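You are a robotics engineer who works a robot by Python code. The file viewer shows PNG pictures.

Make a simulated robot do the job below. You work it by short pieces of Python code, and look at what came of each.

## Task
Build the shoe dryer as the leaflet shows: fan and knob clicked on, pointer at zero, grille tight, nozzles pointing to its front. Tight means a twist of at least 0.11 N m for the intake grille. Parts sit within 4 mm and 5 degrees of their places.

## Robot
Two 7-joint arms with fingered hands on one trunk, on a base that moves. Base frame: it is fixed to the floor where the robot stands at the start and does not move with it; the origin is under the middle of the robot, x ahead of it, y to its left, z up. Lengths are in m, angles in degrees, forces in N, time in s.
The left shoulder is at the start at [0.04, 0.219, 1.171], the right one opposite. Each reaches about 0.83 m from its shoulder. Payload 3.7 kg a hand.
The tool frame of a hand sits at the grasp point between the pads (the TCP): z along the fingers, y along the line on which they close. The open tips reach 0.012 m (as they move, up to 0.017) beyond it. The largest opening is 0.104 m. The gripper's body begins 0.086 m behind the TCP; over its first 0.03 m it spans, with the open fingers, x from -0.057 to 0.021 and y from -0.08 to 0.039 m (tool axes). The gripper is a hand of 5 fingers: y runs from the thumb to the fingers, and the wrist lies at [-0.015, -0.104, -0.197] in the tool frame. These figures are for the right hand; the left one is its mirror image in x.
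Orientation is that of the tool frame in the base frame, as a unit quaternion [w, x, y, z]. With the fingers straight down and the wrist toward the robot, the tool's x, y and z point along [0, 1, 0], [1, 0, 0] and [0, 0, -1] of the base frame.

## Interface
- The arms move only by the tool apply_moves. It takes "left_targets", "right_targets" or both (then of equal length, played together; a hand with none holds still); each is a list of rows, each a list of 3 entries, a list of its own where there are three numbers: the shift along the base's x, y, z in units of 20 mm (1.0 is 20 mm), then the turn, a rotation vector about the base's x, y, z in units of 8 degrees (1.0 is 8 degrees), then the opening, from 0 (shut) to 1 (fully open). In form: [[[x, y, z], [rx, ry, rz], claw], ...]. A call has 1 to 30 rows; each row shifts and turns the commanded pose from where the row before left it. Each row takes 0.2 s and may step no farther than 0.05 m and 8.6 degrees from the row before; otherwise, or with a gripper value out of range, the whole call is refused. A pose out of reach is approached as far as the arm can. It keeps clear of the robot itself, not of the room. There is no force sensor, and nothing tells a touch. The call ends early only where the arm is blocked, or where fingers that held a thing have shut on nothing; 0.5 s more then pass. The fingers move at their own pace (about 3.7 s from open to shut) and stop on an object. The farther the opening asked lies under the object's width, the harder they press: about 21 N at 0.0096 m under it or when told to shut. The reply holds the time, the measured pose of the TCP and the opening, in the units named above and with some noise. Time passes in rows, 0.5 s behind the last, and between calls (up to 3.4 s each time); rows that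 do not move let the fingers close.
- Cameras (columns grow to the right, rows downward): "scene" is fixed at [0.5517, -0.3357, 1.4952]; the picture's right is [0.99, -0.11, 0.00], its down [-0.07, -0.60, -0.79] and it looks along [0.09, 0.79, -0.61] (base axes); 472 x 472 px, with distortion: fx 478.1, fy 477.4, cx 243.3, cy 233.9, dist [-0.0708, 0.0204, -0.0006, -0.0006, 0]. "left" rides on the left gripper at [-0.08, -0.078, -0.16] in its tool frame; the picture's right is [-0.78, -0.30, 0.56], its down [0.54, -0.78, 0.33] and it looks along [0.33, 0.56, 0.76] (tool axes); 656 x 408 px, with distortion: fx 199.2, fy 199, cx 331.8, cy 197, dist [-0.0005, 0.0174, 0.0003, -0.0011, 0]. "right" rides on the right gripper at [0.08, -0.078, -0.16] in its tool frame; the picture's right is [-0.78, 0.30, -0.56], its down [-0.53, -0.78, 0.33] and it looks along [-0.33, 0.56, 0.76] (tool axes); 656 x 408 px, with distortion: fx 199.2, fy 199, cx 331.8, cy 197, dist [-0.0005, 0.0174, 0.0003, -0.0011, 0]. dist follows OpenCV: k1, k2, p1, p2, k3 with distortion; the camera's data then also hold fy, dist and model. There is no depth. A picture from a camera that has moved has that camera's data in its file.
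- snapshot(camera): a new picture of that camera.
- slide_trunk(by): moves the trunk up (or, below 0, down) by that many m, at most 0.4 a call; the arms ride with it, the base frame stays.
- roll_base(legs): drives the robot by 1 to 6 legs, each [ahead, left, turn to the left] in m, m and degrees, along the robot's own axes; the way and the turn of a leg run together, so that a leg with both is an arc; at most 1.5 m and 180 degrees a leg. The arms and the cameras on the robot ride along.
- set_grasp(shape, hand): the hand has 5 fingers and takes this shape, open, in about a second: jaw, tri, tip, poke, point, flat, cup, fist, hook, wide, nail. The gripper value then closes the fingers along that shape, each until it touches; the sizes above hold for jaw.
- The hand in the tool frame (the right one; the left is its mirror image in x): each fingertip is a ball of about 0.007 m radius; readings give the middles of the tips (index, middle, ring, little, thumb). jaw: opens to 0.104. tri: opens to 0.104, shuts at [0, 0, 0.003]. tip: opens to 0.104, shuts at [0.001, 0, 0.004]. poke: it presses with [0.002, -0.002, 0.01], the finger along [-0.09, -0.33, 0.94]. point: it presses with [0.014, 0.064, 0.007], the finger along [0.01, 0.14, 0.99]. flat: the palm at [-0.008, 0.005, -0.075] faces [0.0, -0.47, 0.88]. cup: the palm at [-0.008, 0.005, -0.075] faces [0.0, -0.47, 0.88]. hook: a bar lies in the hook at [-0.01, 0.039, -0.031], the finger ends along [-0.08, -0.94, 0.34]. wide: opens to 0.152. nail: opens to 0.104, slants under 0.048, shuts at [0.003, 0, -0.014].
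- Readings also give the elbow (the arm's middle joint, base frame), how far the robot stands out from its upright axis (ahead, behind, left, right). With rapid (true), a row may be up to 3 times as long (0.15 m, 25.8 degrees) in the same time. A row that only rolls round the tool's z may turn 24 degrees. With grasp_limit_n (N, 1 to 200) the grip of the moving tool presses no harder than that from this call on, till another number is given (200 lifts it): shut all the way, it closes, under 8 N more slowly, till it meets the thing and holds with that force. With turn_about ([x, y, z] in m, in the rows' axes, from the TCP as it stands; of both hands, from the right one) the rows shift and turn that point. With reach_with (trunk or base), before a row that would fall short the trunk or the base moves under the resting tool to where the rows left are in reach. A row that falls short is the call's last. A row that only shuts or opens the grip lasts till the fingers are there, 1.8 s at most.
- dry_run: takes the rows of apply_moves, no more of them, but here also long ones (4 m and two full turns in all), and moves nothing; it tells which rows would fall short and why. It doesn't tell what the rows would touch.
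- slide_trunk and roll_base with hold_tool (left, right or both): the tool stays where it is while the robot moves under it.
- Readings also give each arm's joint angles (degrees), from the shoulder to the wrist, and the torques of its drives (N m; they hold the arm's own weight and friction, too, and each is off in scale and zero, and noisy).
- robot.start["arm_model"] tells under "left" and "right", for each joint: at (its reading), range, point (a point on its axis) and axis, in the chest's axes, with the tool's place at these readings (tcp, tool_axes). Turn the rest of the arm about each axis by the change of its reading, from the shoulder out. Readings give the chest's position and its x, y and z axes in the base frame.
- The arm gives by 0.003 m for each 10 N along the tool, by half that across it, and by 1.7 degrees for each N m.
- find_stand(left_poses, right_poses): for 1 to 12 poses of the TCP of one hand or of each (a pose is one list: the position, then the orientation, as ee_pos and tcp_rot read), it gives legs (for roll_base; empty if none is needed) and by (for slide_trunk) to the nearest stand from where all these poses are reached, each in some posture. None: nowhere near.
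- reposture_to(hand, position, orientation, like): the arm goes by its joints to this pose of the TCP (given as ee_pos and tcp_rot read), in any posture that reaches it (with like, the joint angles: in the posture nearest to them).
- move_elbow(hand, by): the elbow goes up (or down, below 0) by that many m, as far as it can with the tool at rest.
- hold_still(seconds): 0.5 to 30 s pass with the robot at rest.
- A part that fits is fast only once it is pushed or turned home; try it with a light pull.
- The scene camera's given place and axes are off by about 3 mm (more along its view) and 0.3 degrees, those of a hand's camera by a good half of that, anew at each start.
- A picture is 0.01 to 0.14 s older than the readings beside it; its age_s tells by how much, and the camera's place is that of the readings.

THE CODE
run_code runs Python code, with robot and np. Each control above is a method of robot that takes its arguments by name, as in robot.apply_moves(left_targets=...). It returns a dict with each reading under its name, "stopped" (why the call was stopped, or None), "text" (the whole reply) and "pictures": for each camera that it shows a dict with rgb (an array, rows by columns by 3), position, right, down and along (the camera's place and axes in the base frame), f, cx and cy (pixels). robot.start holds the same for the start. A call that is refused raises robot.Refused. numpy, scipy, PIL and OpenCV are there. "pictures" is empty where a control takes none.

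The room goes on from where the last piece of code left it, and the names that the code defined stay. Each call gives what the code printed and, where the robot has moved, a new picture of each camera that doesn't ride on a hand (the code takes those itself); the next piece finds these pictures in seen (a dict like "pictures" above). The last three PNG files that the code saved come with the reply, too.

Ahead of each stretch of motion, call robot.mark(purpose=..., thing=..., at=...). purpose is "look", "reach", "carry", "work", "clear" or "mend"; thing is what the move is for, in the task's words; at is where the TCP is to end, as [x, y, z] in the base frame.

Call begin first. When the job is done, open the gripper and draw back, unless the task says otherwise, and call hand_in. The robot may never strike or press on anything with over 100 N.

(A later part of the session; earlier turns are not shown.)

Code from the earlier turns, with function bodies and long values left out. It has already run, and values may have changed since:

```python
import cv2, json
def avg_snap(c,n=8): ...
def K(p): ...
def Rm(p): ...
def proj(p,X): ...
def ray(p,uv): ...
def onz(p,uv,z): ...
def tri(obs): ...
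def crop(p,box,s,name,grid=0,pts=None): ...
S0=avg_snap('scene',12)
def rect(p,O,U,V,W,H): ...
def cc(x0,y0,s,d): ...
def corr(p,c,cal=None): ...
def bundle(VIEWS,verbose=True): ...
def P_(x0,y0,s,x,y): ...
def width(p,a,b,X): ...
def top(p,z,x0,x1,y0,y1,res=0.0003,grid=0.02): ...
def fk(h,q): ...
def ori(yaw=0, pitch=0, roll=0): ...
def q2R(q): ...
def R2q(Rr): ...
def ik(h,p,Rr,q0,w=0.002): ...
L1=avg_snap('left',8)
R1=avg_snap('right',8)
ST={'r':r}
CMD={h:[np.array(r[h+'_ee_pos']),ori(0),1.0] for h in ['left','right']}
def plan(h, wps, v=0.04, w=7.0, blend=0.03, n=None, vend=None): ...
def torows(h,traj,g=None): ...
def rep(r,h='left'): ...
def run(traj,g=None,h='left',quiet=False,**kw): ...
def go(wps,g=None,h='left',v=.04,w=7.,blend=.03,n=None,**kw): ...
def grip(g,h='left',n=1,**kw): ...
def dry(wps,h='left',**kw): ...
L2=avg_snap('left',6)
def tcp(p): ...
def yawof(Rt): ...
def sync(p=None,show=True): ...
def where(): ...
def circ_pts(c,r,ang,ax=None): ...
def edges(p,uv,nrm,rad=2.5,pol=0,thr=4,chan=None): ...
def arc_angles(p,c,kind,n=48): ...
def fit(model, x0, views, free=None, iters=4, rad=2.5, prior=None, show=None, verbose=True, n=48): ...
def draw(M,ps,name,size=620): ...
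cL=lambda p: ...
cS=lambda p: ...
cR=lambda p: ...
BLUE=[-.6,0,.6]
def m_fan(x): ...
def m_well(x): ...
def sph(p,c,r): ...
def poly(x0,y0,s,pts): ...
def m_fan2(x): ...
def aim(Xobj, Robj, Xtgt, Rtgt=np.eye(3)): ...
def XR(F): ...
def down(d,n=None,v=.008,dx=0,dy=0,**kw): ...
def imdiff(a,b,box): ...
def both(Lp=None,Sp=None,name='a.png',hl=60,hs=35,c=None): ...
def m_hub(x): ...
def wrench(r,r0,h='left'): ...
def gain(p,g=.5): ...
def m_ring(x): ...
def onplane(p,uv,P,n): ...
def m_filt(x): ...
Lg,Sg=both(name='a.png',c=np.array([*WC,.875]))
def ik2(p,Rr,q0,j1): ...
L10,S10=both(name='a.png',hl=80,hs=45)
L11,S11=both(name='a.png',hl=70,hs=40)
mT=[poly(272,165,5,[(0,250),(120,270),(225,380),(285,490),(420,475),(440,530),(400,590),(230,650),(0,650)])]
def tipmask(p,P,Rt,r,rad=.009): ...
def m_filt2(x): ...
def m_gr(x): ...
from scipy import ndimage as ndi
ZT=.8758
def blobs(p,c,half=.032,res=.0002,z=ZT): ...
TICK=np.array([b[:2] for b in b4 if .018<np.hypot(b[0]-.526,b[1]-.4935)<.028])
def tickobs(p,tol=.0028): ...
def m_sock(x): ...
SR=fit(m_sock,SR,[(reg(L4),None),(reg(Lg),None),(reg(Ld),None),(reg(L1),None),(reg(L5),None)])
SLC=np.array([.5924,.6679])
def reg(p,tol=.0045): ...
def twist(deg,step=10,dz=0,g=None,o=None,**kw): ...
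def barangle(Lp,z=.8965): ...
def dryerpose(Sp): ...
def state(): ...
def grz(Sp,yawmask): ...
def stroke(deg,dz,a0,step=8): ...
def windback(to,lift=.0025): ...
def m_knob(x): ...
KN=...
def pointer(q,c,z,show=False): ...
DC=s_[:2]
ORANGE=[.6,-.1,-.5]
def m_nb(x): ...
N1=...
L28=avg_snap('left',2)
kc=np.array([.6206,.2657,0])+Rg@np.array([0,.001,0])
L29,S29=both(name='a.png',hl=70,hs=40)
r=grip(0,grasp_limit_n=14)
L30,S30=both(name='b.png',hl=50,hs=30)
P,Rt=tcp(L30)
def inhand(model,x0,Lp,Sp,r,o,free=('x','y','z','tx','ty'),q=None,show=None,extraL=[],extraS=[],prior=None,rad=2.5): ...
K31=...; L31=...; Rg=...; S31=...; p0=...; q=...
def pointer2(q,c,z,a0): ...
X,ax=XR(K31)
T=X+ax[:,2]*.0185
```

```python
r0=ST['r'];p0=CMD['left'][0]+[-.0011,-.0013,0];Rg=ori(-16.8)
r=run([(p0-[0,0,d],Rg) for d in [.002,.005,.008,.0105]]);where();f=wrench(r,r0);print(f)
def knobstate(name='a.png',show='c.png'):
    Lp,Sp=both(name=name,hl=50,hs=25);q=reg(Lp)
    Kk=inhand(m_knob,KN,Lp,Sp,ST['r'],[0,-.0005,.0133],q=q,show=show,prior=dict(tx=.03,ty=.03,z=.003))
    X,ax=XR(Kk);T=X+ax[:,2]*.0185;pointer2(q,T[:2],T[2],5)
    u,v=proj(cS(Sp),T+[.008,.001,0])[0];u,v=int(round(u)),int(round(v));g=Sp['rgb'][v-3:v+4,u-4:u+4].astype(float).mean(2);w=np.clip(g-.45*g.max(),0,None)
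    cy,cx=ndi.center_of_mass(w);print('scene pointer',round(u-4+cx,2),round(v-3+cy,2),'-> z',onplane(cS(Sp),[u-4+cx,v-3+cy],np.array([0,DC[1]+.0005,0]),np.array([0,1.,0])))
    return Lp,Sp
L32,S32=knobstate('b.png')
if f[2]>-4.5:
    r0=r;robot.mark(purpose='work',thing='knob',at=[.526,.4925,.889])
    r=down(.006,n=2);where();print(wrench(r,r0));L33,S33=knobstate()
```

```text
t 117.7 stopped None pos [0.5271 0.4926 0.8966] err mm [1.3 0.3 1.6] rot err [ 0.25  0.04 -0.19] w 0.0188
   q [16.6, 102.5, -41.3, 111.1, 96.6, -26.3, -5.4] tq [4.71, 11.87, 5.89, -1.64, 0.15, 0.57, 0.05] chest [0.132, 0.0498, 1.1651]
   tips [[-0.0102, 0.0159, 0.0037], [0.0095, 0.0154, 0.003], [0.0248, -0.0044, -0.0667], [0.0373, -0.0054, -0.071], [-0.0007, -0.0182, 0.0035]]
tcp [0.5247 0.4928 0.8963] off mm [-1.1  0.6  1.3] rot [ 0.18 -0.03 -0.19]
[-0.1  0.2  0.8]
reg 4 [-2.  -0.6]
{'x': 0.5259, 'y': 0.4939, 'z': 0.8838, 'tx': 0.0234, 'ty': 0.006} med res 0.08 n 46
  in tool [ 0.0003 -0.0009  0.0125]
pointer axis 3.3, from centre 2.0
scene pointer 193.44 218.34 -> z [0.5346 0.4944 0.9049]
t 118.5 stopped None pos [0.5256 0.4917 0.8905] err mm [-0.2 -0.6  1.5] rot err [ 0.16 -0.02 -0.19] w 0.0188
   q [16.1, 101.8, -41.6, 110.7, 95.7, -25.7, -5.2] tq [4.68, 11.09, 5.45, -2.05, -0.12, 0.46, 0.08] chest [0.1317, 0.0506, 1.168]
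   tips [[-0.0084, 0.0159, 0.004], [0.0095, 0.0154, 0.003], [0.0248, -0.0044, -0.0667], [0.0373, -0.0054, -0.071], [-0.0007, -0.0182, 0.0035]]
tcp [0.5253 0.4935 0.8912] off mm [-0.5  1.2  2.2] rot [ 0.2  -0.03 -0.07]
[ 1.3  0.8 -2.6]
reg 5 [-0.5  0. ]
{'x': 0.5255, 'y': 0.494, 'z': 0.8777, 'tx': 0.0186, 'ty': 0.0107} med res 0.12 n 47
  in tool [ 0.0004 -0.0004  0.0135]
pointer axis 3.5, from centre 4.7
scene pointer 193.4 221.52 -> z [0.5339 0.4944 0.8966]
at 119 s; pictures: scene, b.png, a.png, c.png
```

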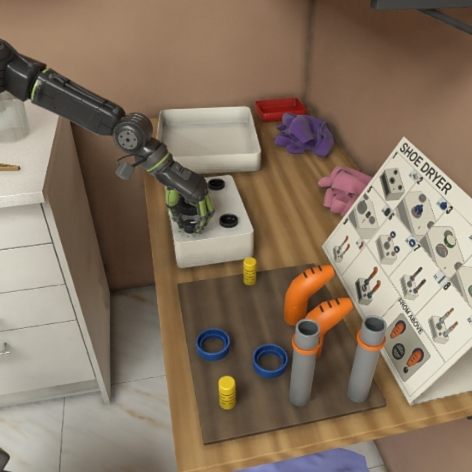

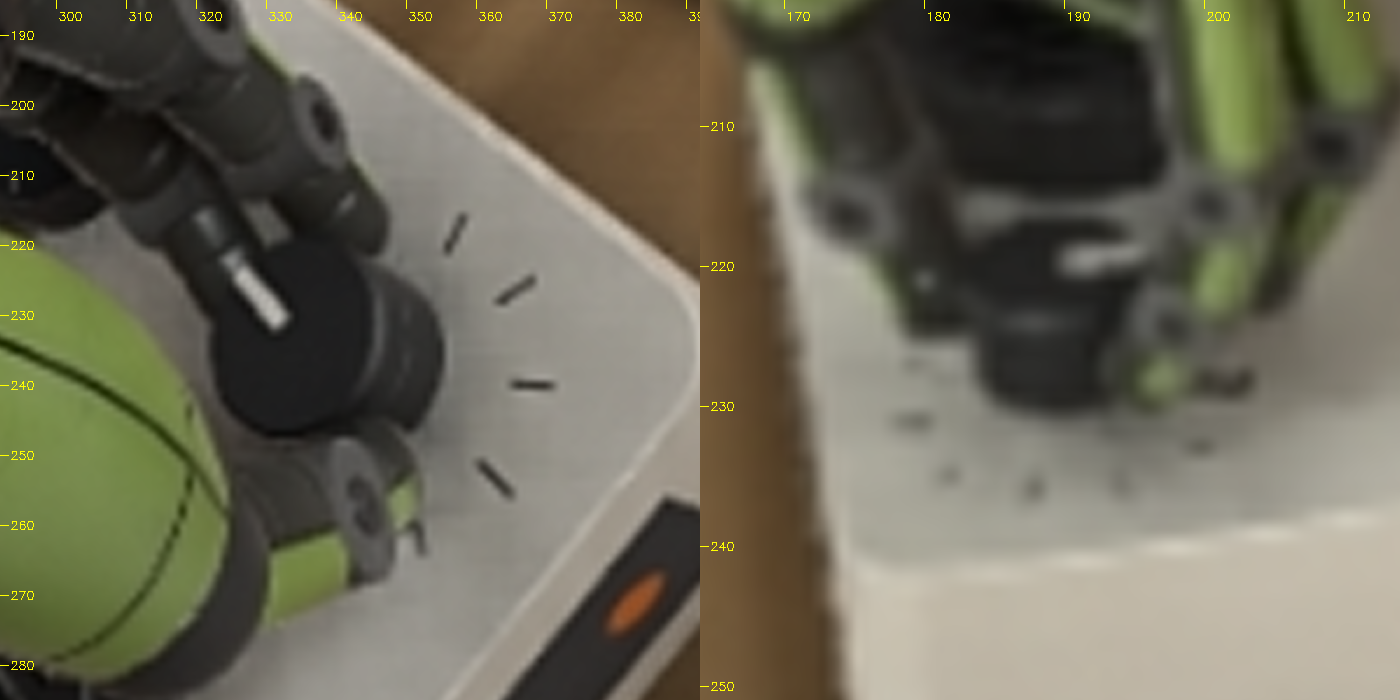

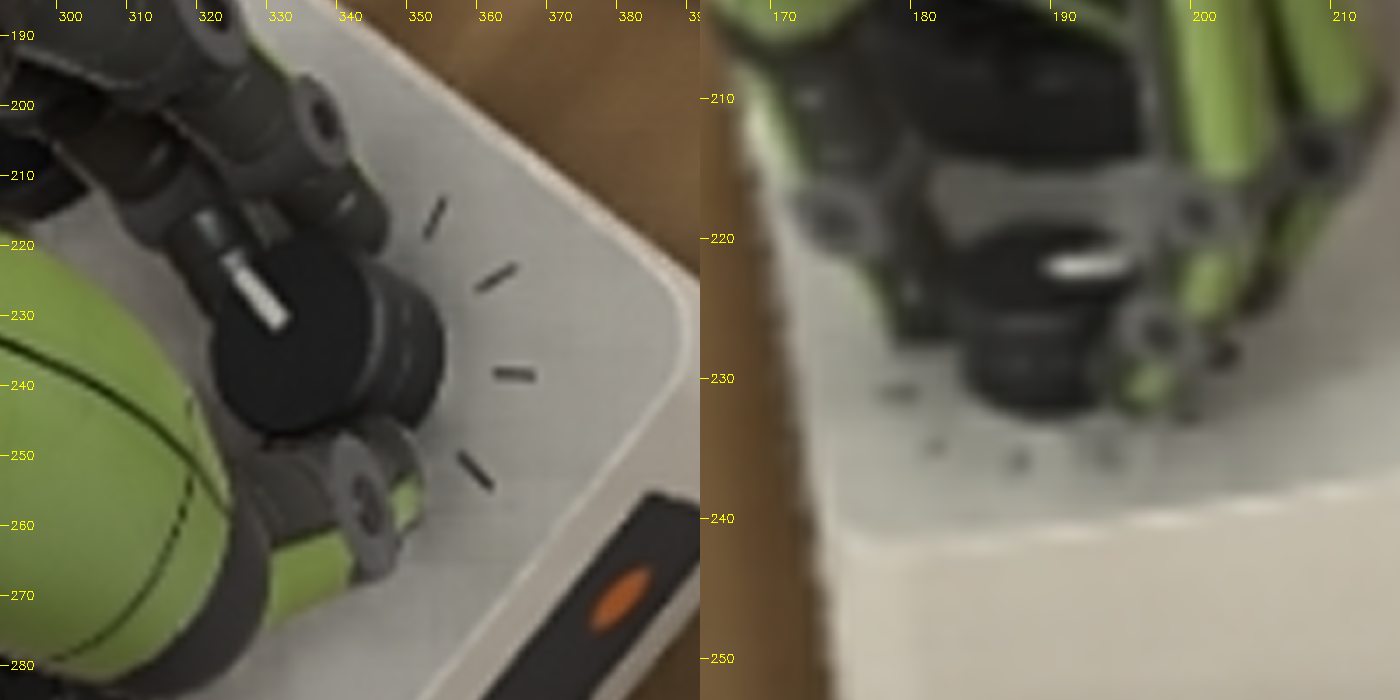

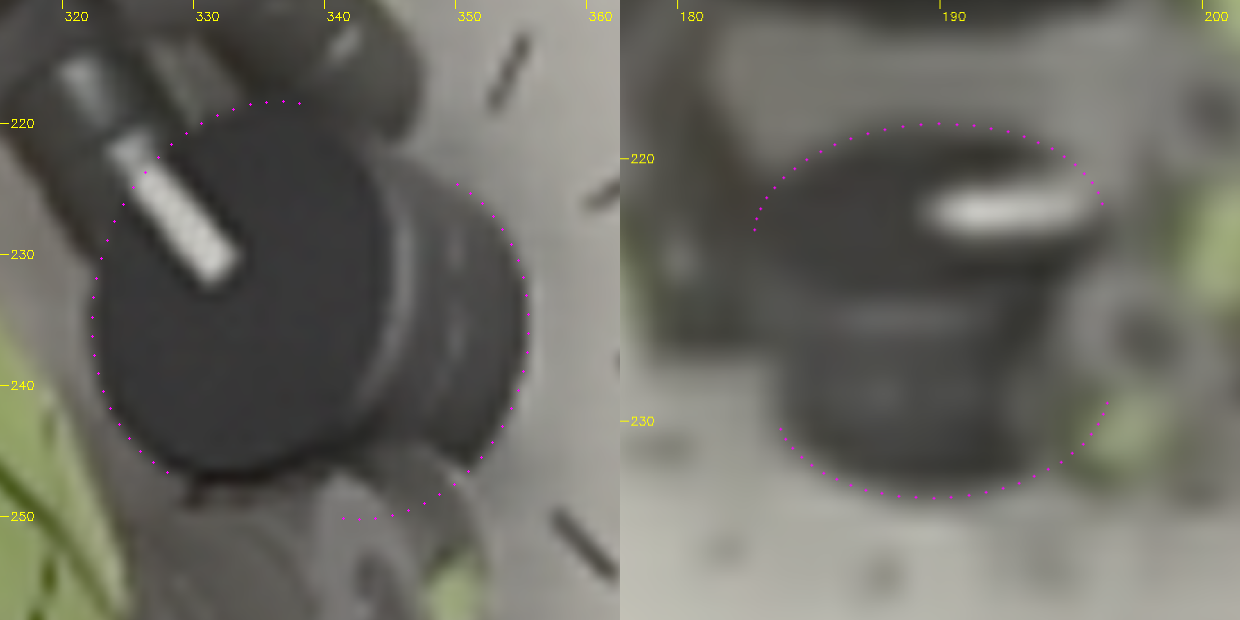

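```python
r=twist(2.8,o=np.array([0,-.0005,0]));L34,S34=knobstate('b.png')
r=down(.005,n=2);where();print(wrench(r,r0));L35,S35=knobstate('b.png')
r=down(.006,n=2);where();print(wrench(r,r0));L36,S36=knobstate()
```

```text
t 119.1 stopped None pos [0.5256 0.4916 0.8904] err mm [-0.2 -0.7  1.4] rot err [0.18 0.14 0.03] w 0.0194
   q [15.1, 102.3, -41.0, 111.8, 90.0, -25.1, 3.0] tq [4.14, 11.84, 5.47, -1.52, -0.14, 0.46, 0.06] chest [0.1318, 0.0506, 1.168]
   tips [[-0.0084, 0.0159, 0.004], [0.0095, 0.0154, 0.003], [0.0248, -0.0044, -0.0667], [0.0373, -0.0054, -0.071], [-0.0007, -0.0182, 0.0035]]
reg 4 [-1.5 -0.7]
{'x': 0.5253, 'y': 0.494, 'z': 0.8776, 'tx': 0.0119, 'ty': 0.0096} med res 0.11 n 49
  in tool [ 0.0002 -0.0008  0.0127]
pointer axis 7.6, from centre 8.2
scene pointer 193.16 221.42 -> z [0.5335 0.4944 0.8969]
t 119.6 stopped None pos [0.5264 0.4924 0.8869] err mm [0.6 0.1 2.9] rot err [-0.02 -0.16 -0.06] w 0.0194
   q [14.9, 102.1, -41.1, 111.7, 89.5, -24.8, 3.3] tq [2.59, 9.23, 3.53, -1.86, -0.23, 0.28, 0.0] chest [0.1319, 0.0489, 1.1673]
   tips [[-0.0084, 0.0159, 0.004], [0.0084, 0.0148, 0.0026], [0.0248, -0.0044, -0.0667], [0.0373, -0.0054, -0.071], [0.0006, -0.0185, 0.0031]]
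tcp [0.5251 0.4924 0.89  ] off mm [-0.7  0.1  6. ] rot [ 0.15 -0.15  0.12]
[  4.7   0.3 -10.7]
reg 4 [-0.4 -0.6]
{'x': 0.5251, 'y': 0.4936, 'z': 0.877, 'tx': 0.0156, 'ty': -0.0024} med res 0.11 n 49
  in tool [ 0.0004 -0.0006  0.013 ]
pointer axis 8.0, from centre 11.5
scene pointer 193.19 221.28 -> z [0.5335 0.4944 0.8972]
t 120.2 stopped None pos [0.526  0.4915 0.8875] err mm [ 0.2 -0.8  9.5] rot err [ 0.19 -0.43  0.19] w 0.0197
   q [14.8, 101.7, -41.0, 111.6, 88.7, -24.7, 3.8] tq [-0.03, 6.72, 1.5, -1.64, -0.18, -0.4, 0.07] chest [0.1316, 0.048, 1.1669]
   tips [[-0.0087, 0.0147, 0.0039], [0.0084, 0.0148, 0.0026], [0.0248, -0.0044, -0.0667], [0.0373, -0.0054, -0.071], [0.0006, -0.0185, 0.0031]]
tcp [0.5251 0.4929 0.89  ] off mm [-0.7  0.6 12. ] rot [ 0.33 -0.44  0.12]
[  5.4  -0.8 -18.4]
reg 4 [-0.4  0.5]
{'x': 0.5251, 'y': 0.4935, 'z': 0.8771, 'tx': 0.0102, 'ty': -0.0084} med res 0.11 n 48
  in tool [ 0.0009 -0.0008  0.0129]
pointer axis 8.5, from centre 11.0
scene pointer 193.05 221.39 -> z [0.5332 0.4944 0.897 ]
at 120 s; pictures: scene, b.png, a.png, c.png
```

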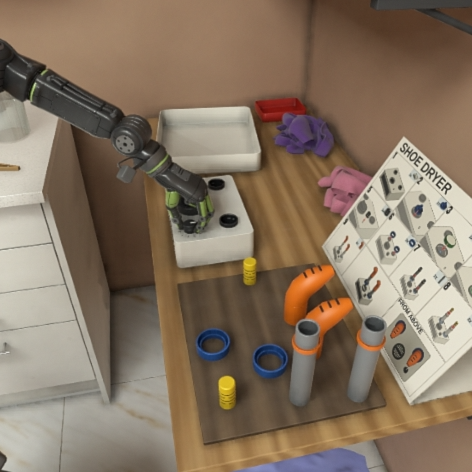

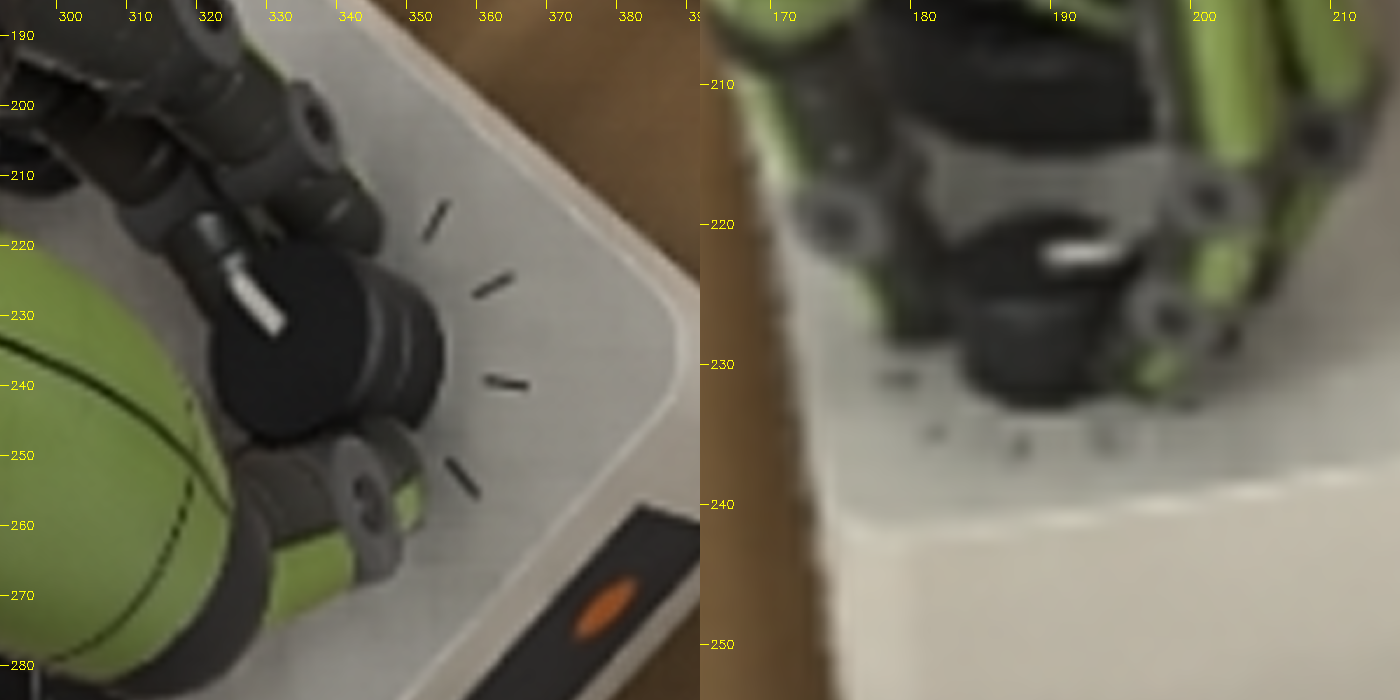

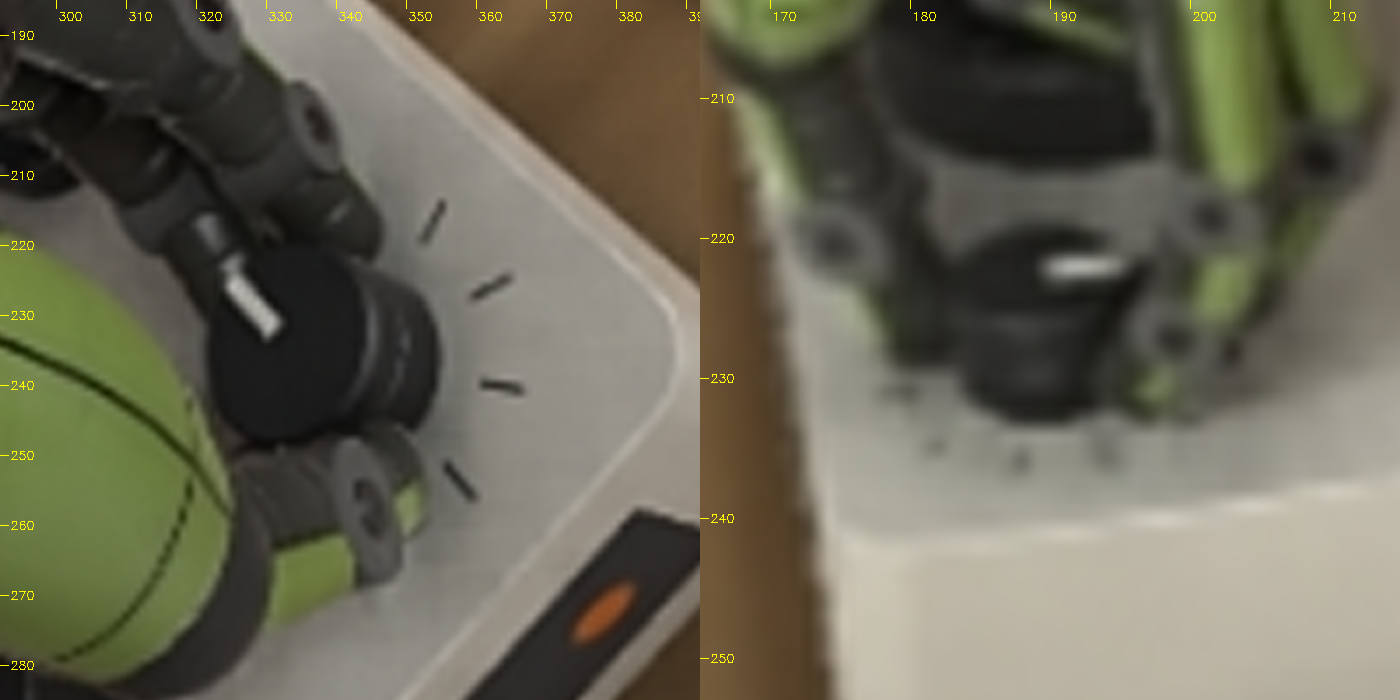

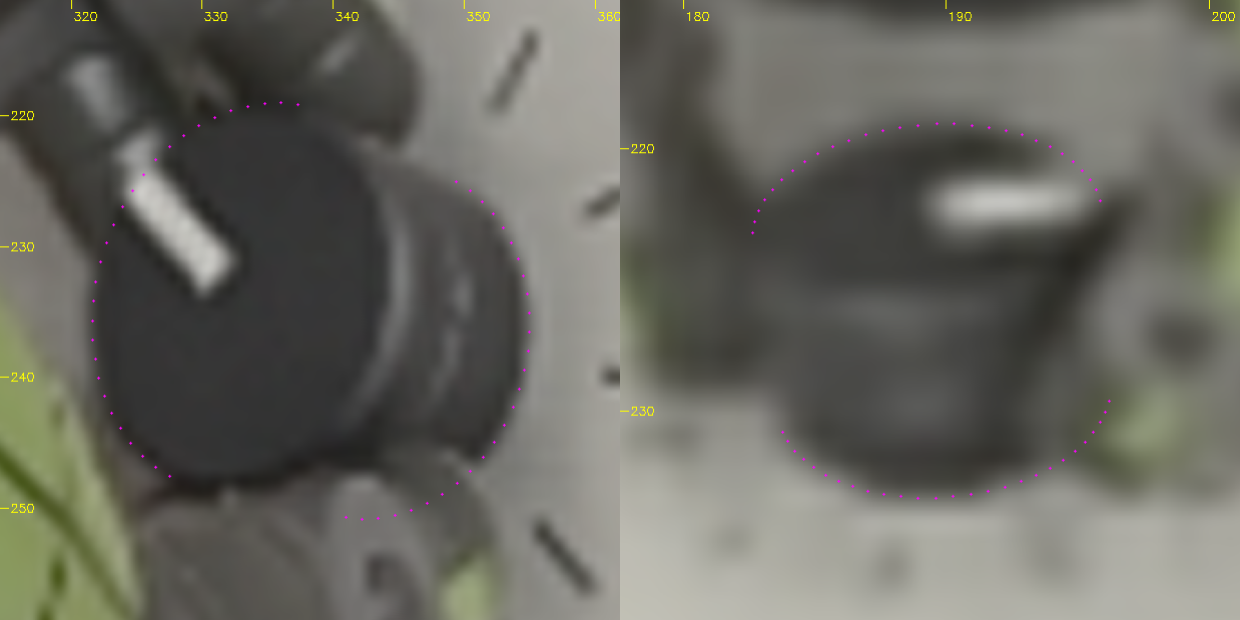

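```python
r=down(-.0135,n=3);where();print(wrench(r,r0));L37,S37=knobstate();dryerpose(S37)
```

```text
t 121.1 stopped None pos [0.5248 0.4931 0.8893] err mm [-1.   0.8 -2.2] rot err [ 0.11  0.23 -0.06] w 0.0188
   q [15.1, 102.6, -41.2, 112.0, 90.3, -25.1, 3.0] tq [7.09, 13.23, 7.62, -2.12, -0.13, 1.11, 0.06] chest [0.1316, 0.0502, 1.1674]
   tips [[-0.01, 0.0155, 0.0042], [0.0086, 0.0165, 0.0028], [0.0248, -0.0044, -0.0667], [0.0373, -0.0054, -0.071], [0.0006, -0.0185, 0.0031]]
tcp [0.5246 0.4928 0.8901] off mm [-1.2  0.5 -1.4] rot [0.07 0.16 0.1 ]
[0.9 1.6 4.6]
reg 4 [-1.2 -0.9]
{'x': 0.5251, 'y': 0.4937, 'z': 0.877, 'tx': 0.0294, 'ty': -0.0047} med res 0.09 n 49
  in tool [-0.0001 -0.0006  0.0131]
pointer axis 7.3, from centre 11.7
scene pointer 193.22 221.27 -> z [0.5336 0.4944 0.8973]
sockets moved mm [-0.   0.  -0.1  0. ]
at 121 s; pictures: scene, a.png, c.png
```

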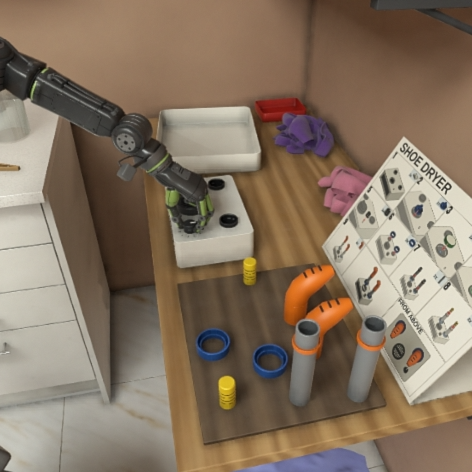

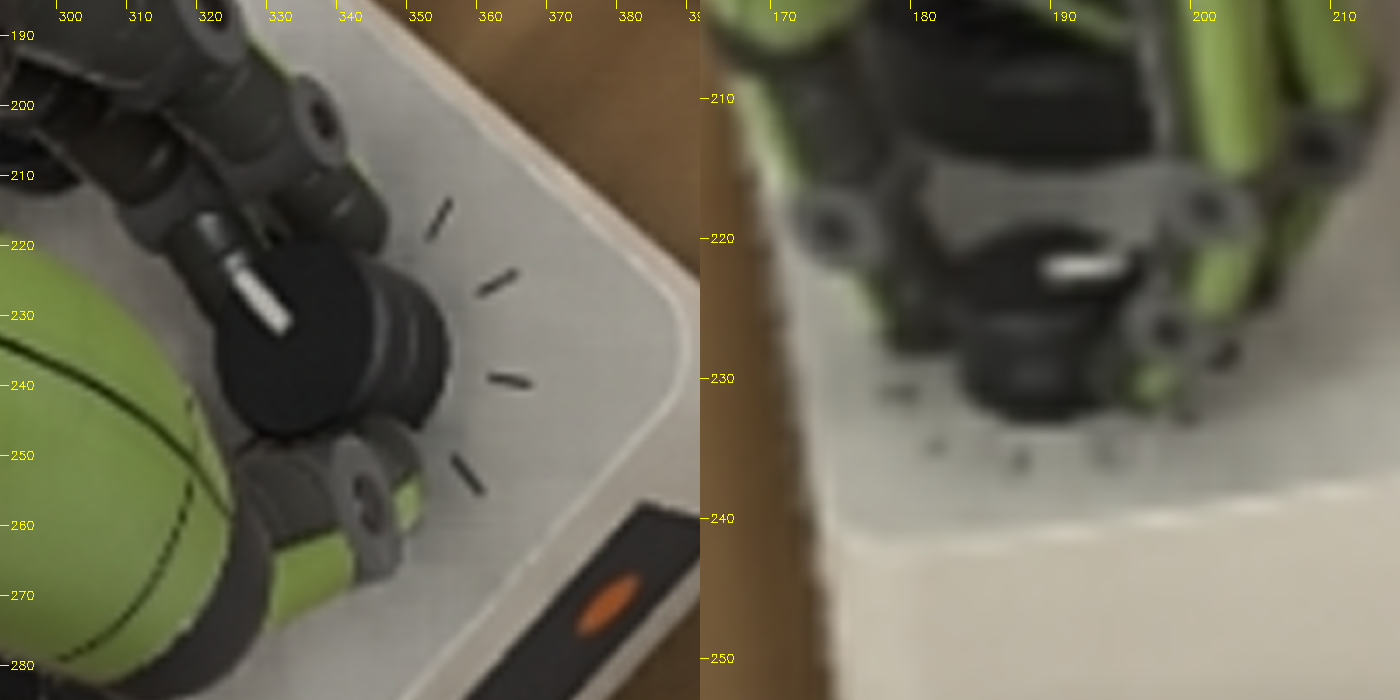

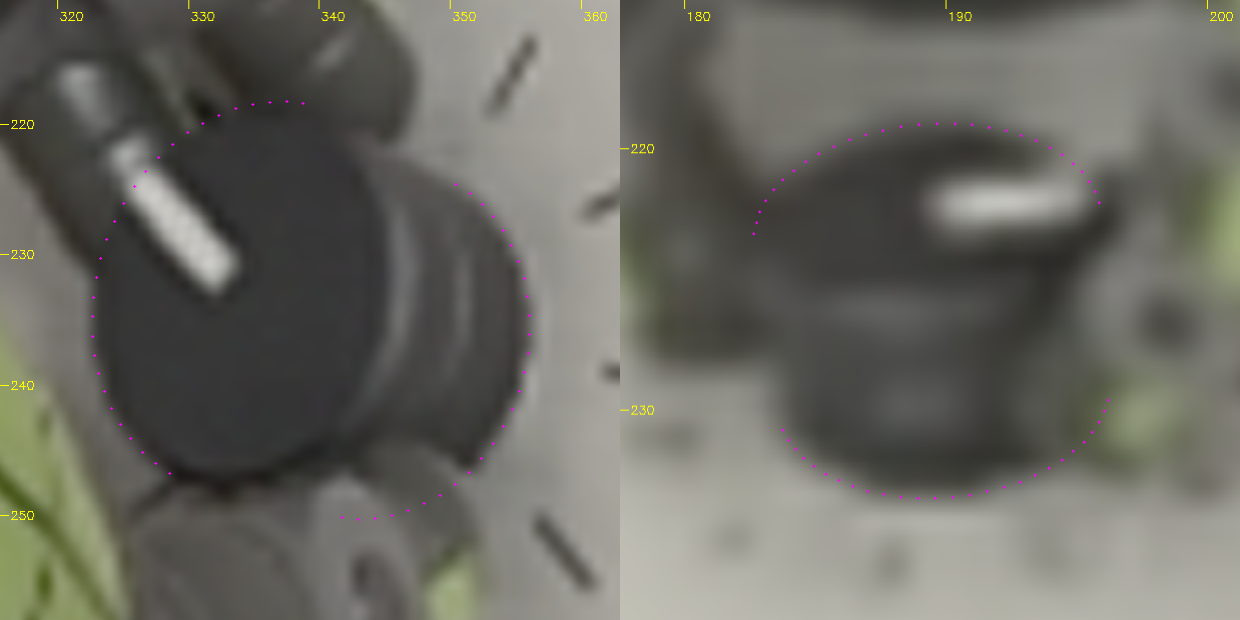

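```python
def m_col(x):
    c,ax=XR(x);e=ax[:,2]
    return [dict(c=c+e*x['h'],r=x['r'],kind='far',chan=BLUE,pol=-1,ax=ax),dict(c=c,r=x['r'],kind='near',chan=BLUE,pol=-1,ax=ax),dict(c=c,r=x['ri'],kind=(125,236),chan=BLUE,pol=1,ax=ax)]
C1=fit(m_col,dict(x=.5553,y=.225,z=.8098,h=.017,r=.030,ri=.0213),[(cL(L29),None),(cL(L2),None),(cS(S37),None),(cL(L10),None)],free=['x','y','h','r','ri'],iters=6,show='b.png')
C2=fit(m_col,{**C1,'x':.6513,'y':.1777},[(cL(L29),None),(cL(L2),None),(cS(S37),None),(cL(L10),None)],free=['x','y'],iters=6)
robot.mark(purpose='clear',thing='knob',at=[.526,.492,.92])
p0,R_=CMD['left'][:2];p0=p0-[0,0,.0025]
run([(p0,R_)]*3,g=[0,.42,.42])
L38=avg_snap('left',3);pointer2(reg(L38),DC,.8955,6)
robot.mark(purpose='reach',thing='collar',at=[C1['x']+.001,C1['y']-.001,.824])
Rg=ori(-30);c=np.array([C1['x'],C1['y'],0])+Rg@np.array([0,.002,0])
wp=[(p0+[0,0,.04],None),([.545,.33,.925],ori(-28)),(c+[0,0,.895],Rg),(c+[0,0,.856],Rg)]
t=robot.dry_run(left_targets=torows('left',plan('left',wp)))['text'];print(t)
if t.startswith('every'):
    go(wp,g=[.42,.42,.72]);where()
    L39,S39=both(name='a.png',hl=70,hs=40)
    C39=fit(m_col,C1,[(cL(L39),mT)],free=['x','y'],rad=3)
```

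```text
{'x': 0.5561, 'y': 0.2247, 'h': 0.0177, 'r': 0.0296, 'ri': 0.022} med res 0.22 n 212
{'x': 0.6517, 'y': 0.1775} med res 0.14 n 225
t 122.9 stopped None pos [0.5251 0.4926 0.8894] err mm [-0.7  0.3  0.4] rot err [ 0.09  0.07 -0.06] w 0.0435
   q [15.1, 102.4, -41.1, 112.0, 89.8, -25.0, 3.3] tq [4.9, 11.21, 5.78, -1.37, 0.0, 0.57, 0.09] chest [0.1312, 0.0499, 1.1676]
   tips [[-0.0072, 0.0294, 0.0038], [0.008, 0.0292, 0.0035], [0.0248, -0.006, -0.0557], [0.0363, -0.0082, -0.0617], [0.0003, -0.0304, 0.0027]]
reg 5 [-0.8 -0.7]
pointer axis 8.8, from centre 7.8
every row is in reach
left fingertips at the last pose, as now bent (base frame): [[0.579, 0.203, 0.852], [0.587, 0.216, 0.852], [0.564, 0.249, 0.912], [0.569, 0.26, 0.918], [0.532, 0.239, 0.853]]
t 126.1 stopped None pos [0.5586 0.2259 0.8542] err mm [ 0.8  2.2 -1.8] rot err [0.1  0.06 0.  ] w 0.0751
   q [27.8, 50.7, -38.7, 123.7, 45.1, -70.5, 22.3] tq [8.61, 4.7, 5.7, 2.89, -0.09, 0.56, 0.05] chest [0.133, 0.048, 1.1672]
   tips [[-0.008, 0.0436, 0.0043], [0.0087, 0.0457, 0.0036], [0.0248, -0.006, -0.0557], [0.0363, -0.0082, -0.0617], [0.0005, -0.0449, 0.0026]]
tcp [0.5579 0.2255 0.856 ] off mm [0.  1.8 0. ] rot [ 0.05  0.12 -0.08]
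{'x': 0.555, 'y': 0.224} med res 0.13 n 51
at 126 s; pictures: scene, b.png, a.png
```

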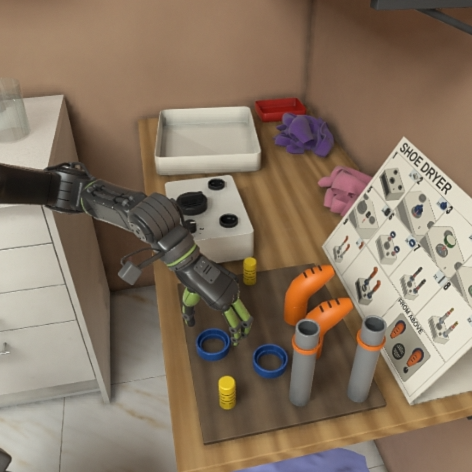

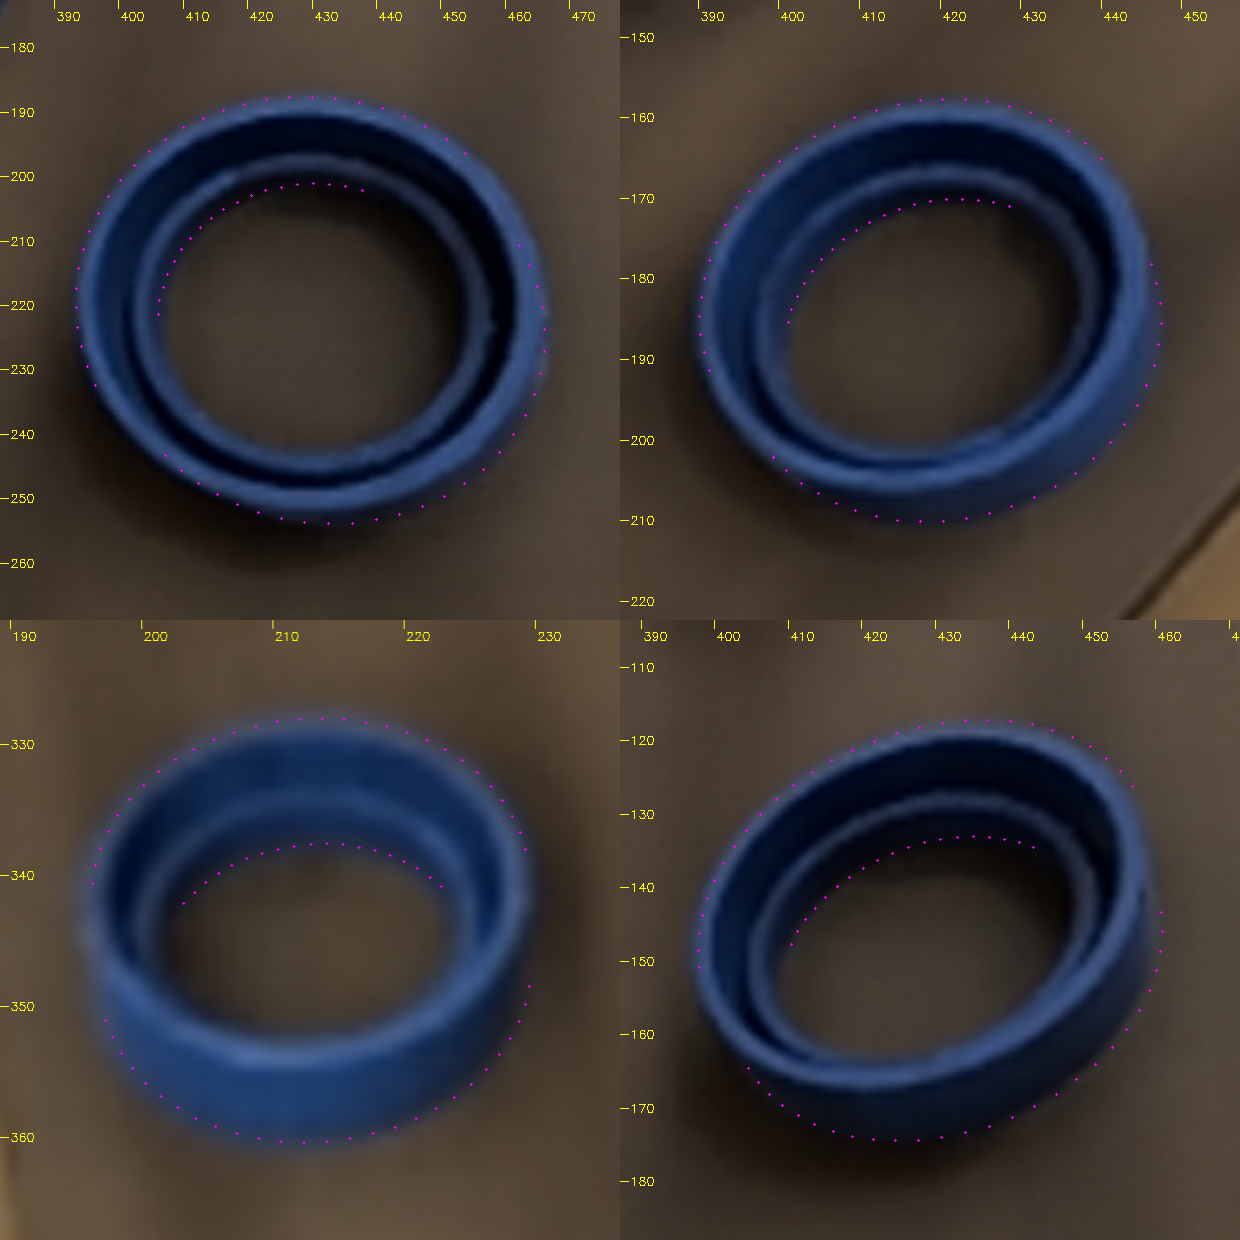

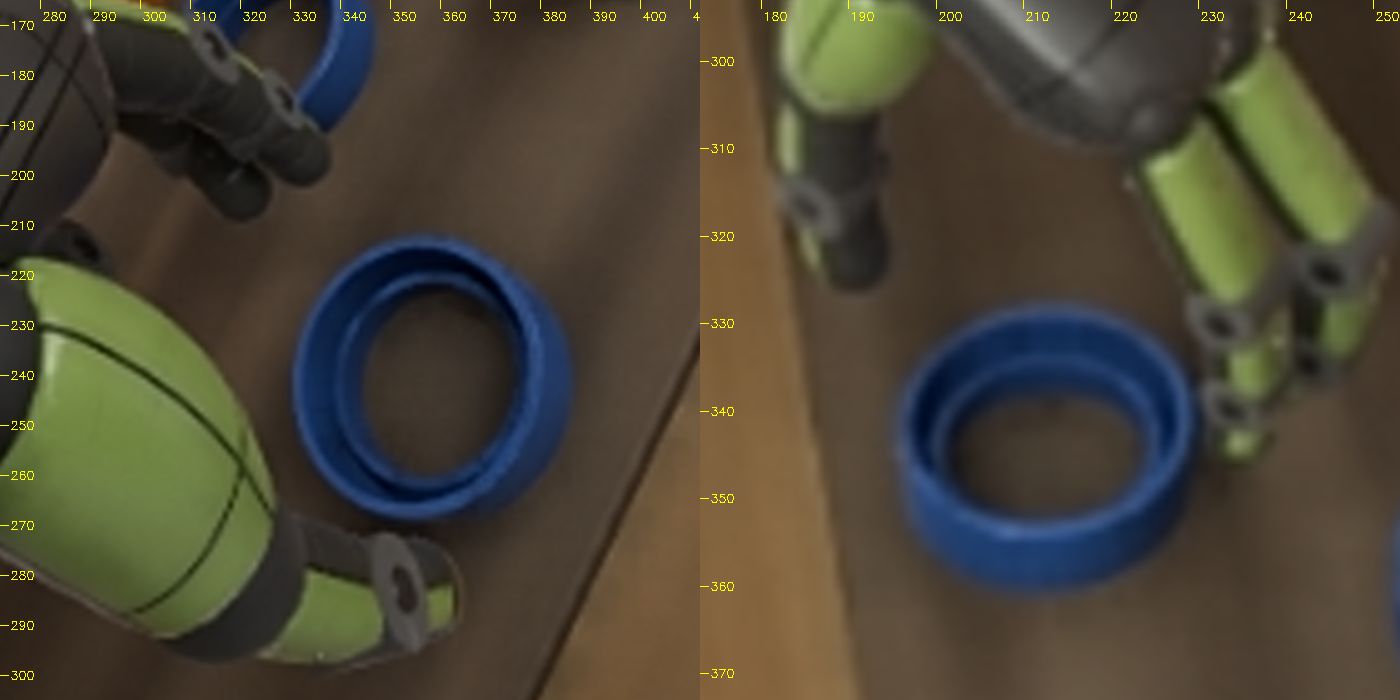

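```python
go([(CMD['left'][0]+[-.001,-.0023,-.0315],None)],v=.02);where()
r=grip(0,grasp_limit_n=8)
L40,S40=both(name='b.png',hl=70,hs=40)
inhand(m_col,C1,L40,S40,r,[0,-.002,.0145],extraL=mT)
if .045<r['left_gripper_width']<.062:
    robot.mark(purpose='carry',thing='collar',at=[.594,.667,.890])
    Rg=ori(-15);c=np.array([*SLC,.904])+Rg@np.array([0,.002,0]);p0=CMD['left'][0]
    go([(p0+[0,0,.05],None),([.57,.42,.95],ori(-24)),(c+[0,-.02,.042],Rg),(c,Rg)],v=.04);where()
    L41,S41=both(name='a.png',hl=70,hs=35)
    q=reg(L41)
    C41=inhand(m_col,C1,L41,S41,ST['r'],[0,-.002,.0145],q=q,show='c.png',extraL=mT)
    fit(m_sock,SR,[(q,None)],free=['x','y'])
```

```text
t 127.4 stopped None pos [0.5574 0.2236 0.8245] err mm [0.6 2.2 0. ] rot err [ 0.1   0.06 -0.16] w 0.0751
   q [24.5, 49.6, -40.3, 121.3, 41.3, -66.4, 21.6] tq [8.91, 3.22, 4.71, 2.21, -0.16, 0.45, 0.02] chest [0.133, 0.048, 1.1672]
   tips [[-0.008, 0.0436, 0.0043], [0.0087, 0.0457, 0.0036], [0.0248, -0.006, -0.0557], [0.0363, -0.0082, -0.0617], [0.0005, -0.0449, 0.0026]]
tcp [0.5552 0.2232 0.8264] off mm [-1.6  1.7  1.9] rot [-0.01  0.09 -0.16]
t 129.1 stopped None pos [0.5575 0.2232 0.8245] err mm [0.7 1.8 0. ] rot err [ 0.1   0.06 -0.16] w 0.052
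   q [24.5, 49.6, -40.3, 121.3, 41.2, -66.5, 21.6] tq [8.43, 4.6, 5.0, 2.8, -0.17, 0.46, 0.18] chest [0.133, 0.0479, 1.1672]
   tips [[-0.0098, 0.0323, 0.0048], [0.0091, 0.0316, 0.0046], [0.0242, -0.0074, -0.0596], [0.0356, -0.0081, -0.0665], [0.0004, -0.0347, 0.0031]]
{'x': 0.5548, 'y': 0.2241, 'z': 0.8105, 'tx': -0.0025, 'ty': 0.0089} med res 0.14 n 73
  in tool [ 0.0009 -0.0012  0.016 ]
t 133.3 stopped None pos [0.5927 0.6681 0.9048] err mm [-1.6  0.7  0.8] rot err [ 0.07 -0.09  0.21] w 0.0517
   q [28.7, 73.6, -17.2, 59.9, 95.9, -64.8, -44.0] tq [8.11, 14.19, 5.73, 1.38, 0.52, 0.19, 0.12] chest [0.1337, 0.0499, 1.166]
   tips [[-0.0079, 0.0325, 0.0045], [0.0091, 0.0316, 0.0046], [0.0247, -0.0044, -0.0658], [0.0369, -0.0049, -0.0717], [0.0004, -0.0347, 0.0031]]
tcp [0.593  0.6689 0.9063] off mm [-1.3  1.6  2.3] rot [ 0.17 -0.17  0.11]
reg 5 [-0.7 -0.1]
{'x': 0.593, 'y': 0.6708, 'z': 0.8893, 'tx': 0.0066, 'ty': -0.0047} med res 0.13 n 84
  in tool [ 0.0015 -0.0011  0.017 ]
{'x': 0.6097, 'y': 0.5132} med res 0.11 n 44
at 133 s; pictures: scene, b.png, a.png, c.png
```

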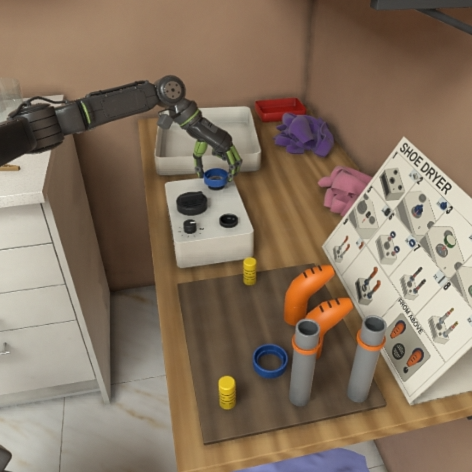

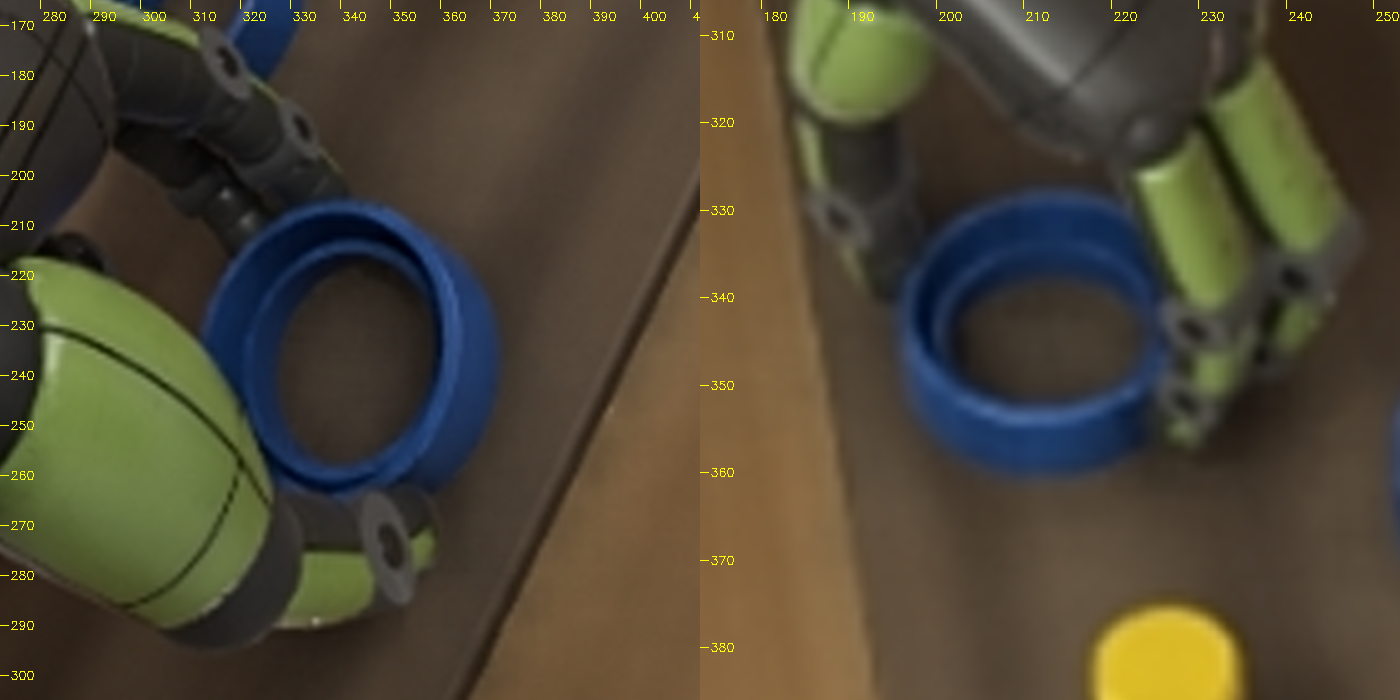

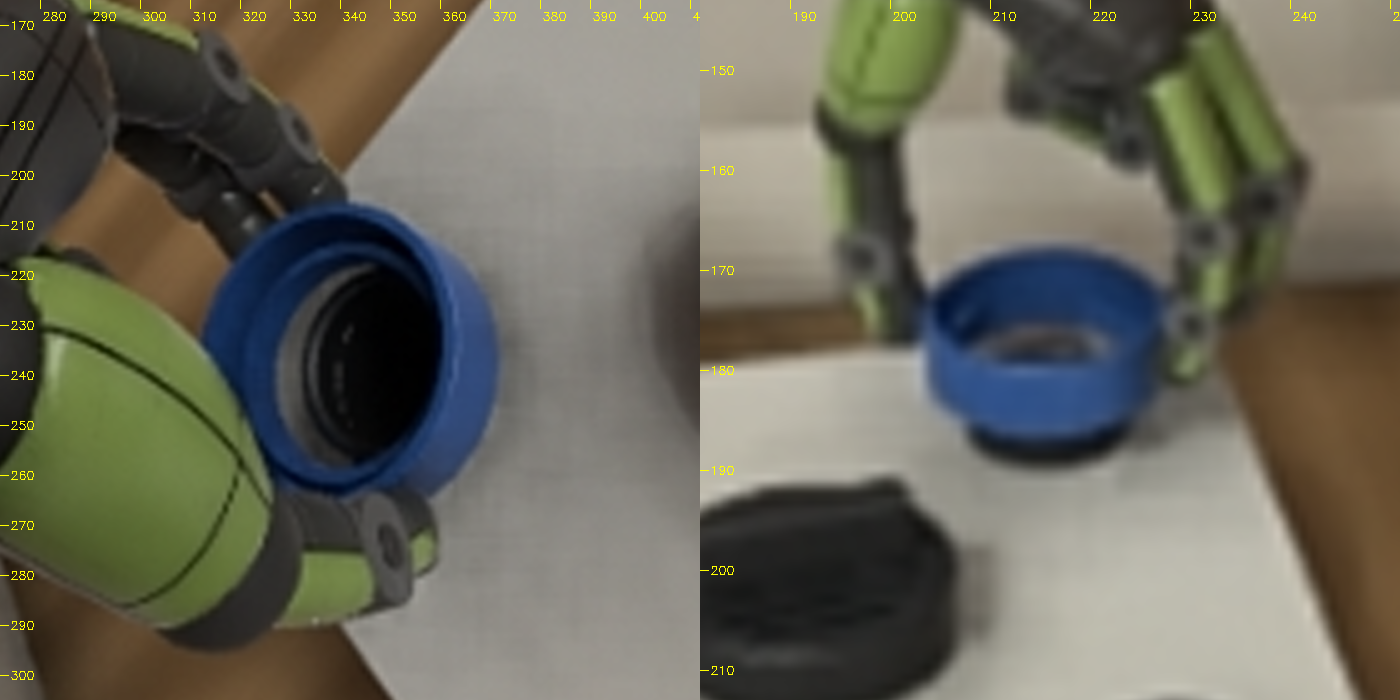

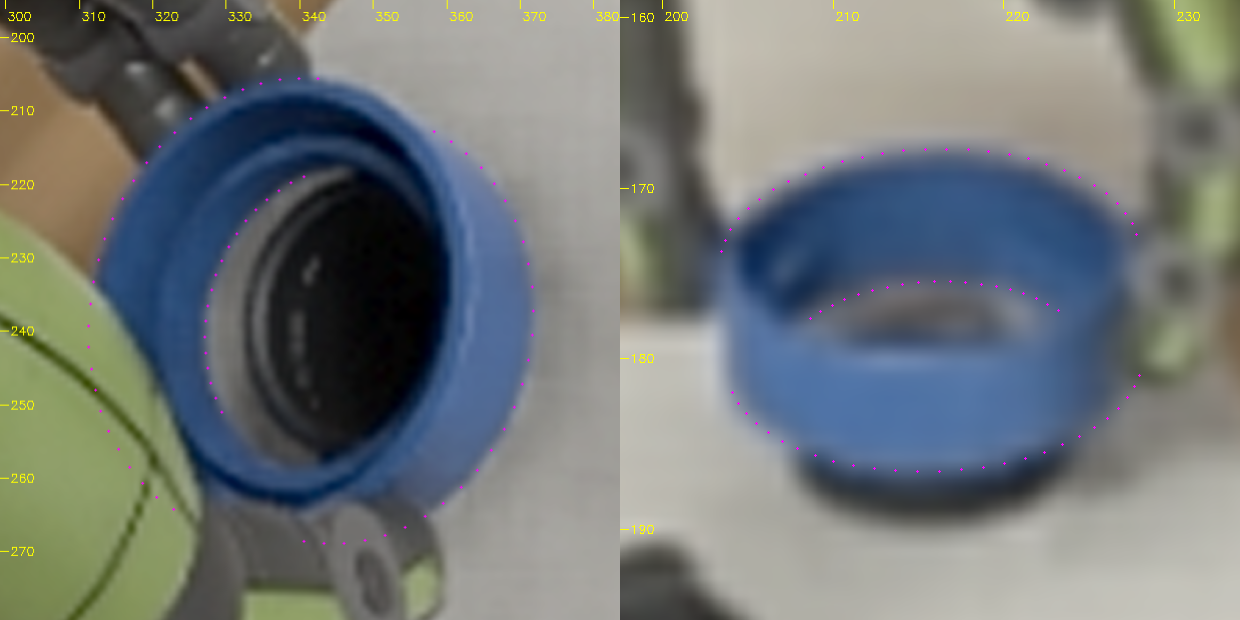

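```python
def sockrim(q,c):
    return fit(lambda x:[{**m_sock(x)[1],'kind':(118,243)}],{**SR,'x':c[0],'y':c[1]},[(q,None)],free=['x','y'],n=72,rad=2)
def setcollar(Cc,q,SC):
    s=sockrim(q,SC);t=(np.array([s['x'],s['y']])+SC)/2
    assert np.linalg.norm(t-SC)<.0015
    d=t-XR(Cc)[0][:2];p0=CMD['left'][0]+[*d,0];R_=CMD['left'][1];D=Cc['z']-ZT+.001;r0=ST['r']
    r=run([(p0-[0,0,k],R_) for k in [.001,.004,D*.6,D*.85,D]]);where();print(wrench(r,r0))
    Lp,Sp=both(name='a.png',hl=70,hs=35);q=reg(Lp)
    return inhand(m_col,C1,Lp,Sp,r,[0,-.0015,.016],q=q,show='c.png',extraL=mT)
m_col_full=m_col
m_col=lambda x:m_col_full(x)[:2]
C42=setcollar(C41,q,SLC)
```

```text
{'x': 0.5929, 'y': 0.6682} med res 0.12 n 25
t 135.1 stopped None pos [0.5949 0.6656 0.8905] err mm [0.9 1.  1. ] rot err [ 0.07 -0.09  0.21] w 0.0512
   q [26.9, 72.7, -16.9, 59.7, 96.2, -63.1, -44.7] tq [7.54, 13.64, 5.12, 0.72, 0.34, 0.08, 0.02] chest [0.1336, 0.0496, 1.166]
   tips [[-0.0095, 0.032, 0.0046], [0.0083, 0.0318, 0.0028], [0.0247, -0.0044, -0.0658], [0.0369, -0.0049, -0.0717], [0.0001, -0.0361, 0.0035]]
tcp [0.593  0.6663 0.8905] off mm [-0.9  1.7  0.9] rot [ 0.05 -0.3   0.16]
[-0.1  0.4 -1.8]
reg 5 [-1.1  0.4]
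{'x': 0.592, 'y': 0.6673, 'z': 0.8764, 'tx': -0.0153, 'ty': 0.0205} med res 0.08 n 53
  in tool [ 0.0008 -0.0025  0.0141]
at 135 s; pictures: scene, a.png, c.png
```

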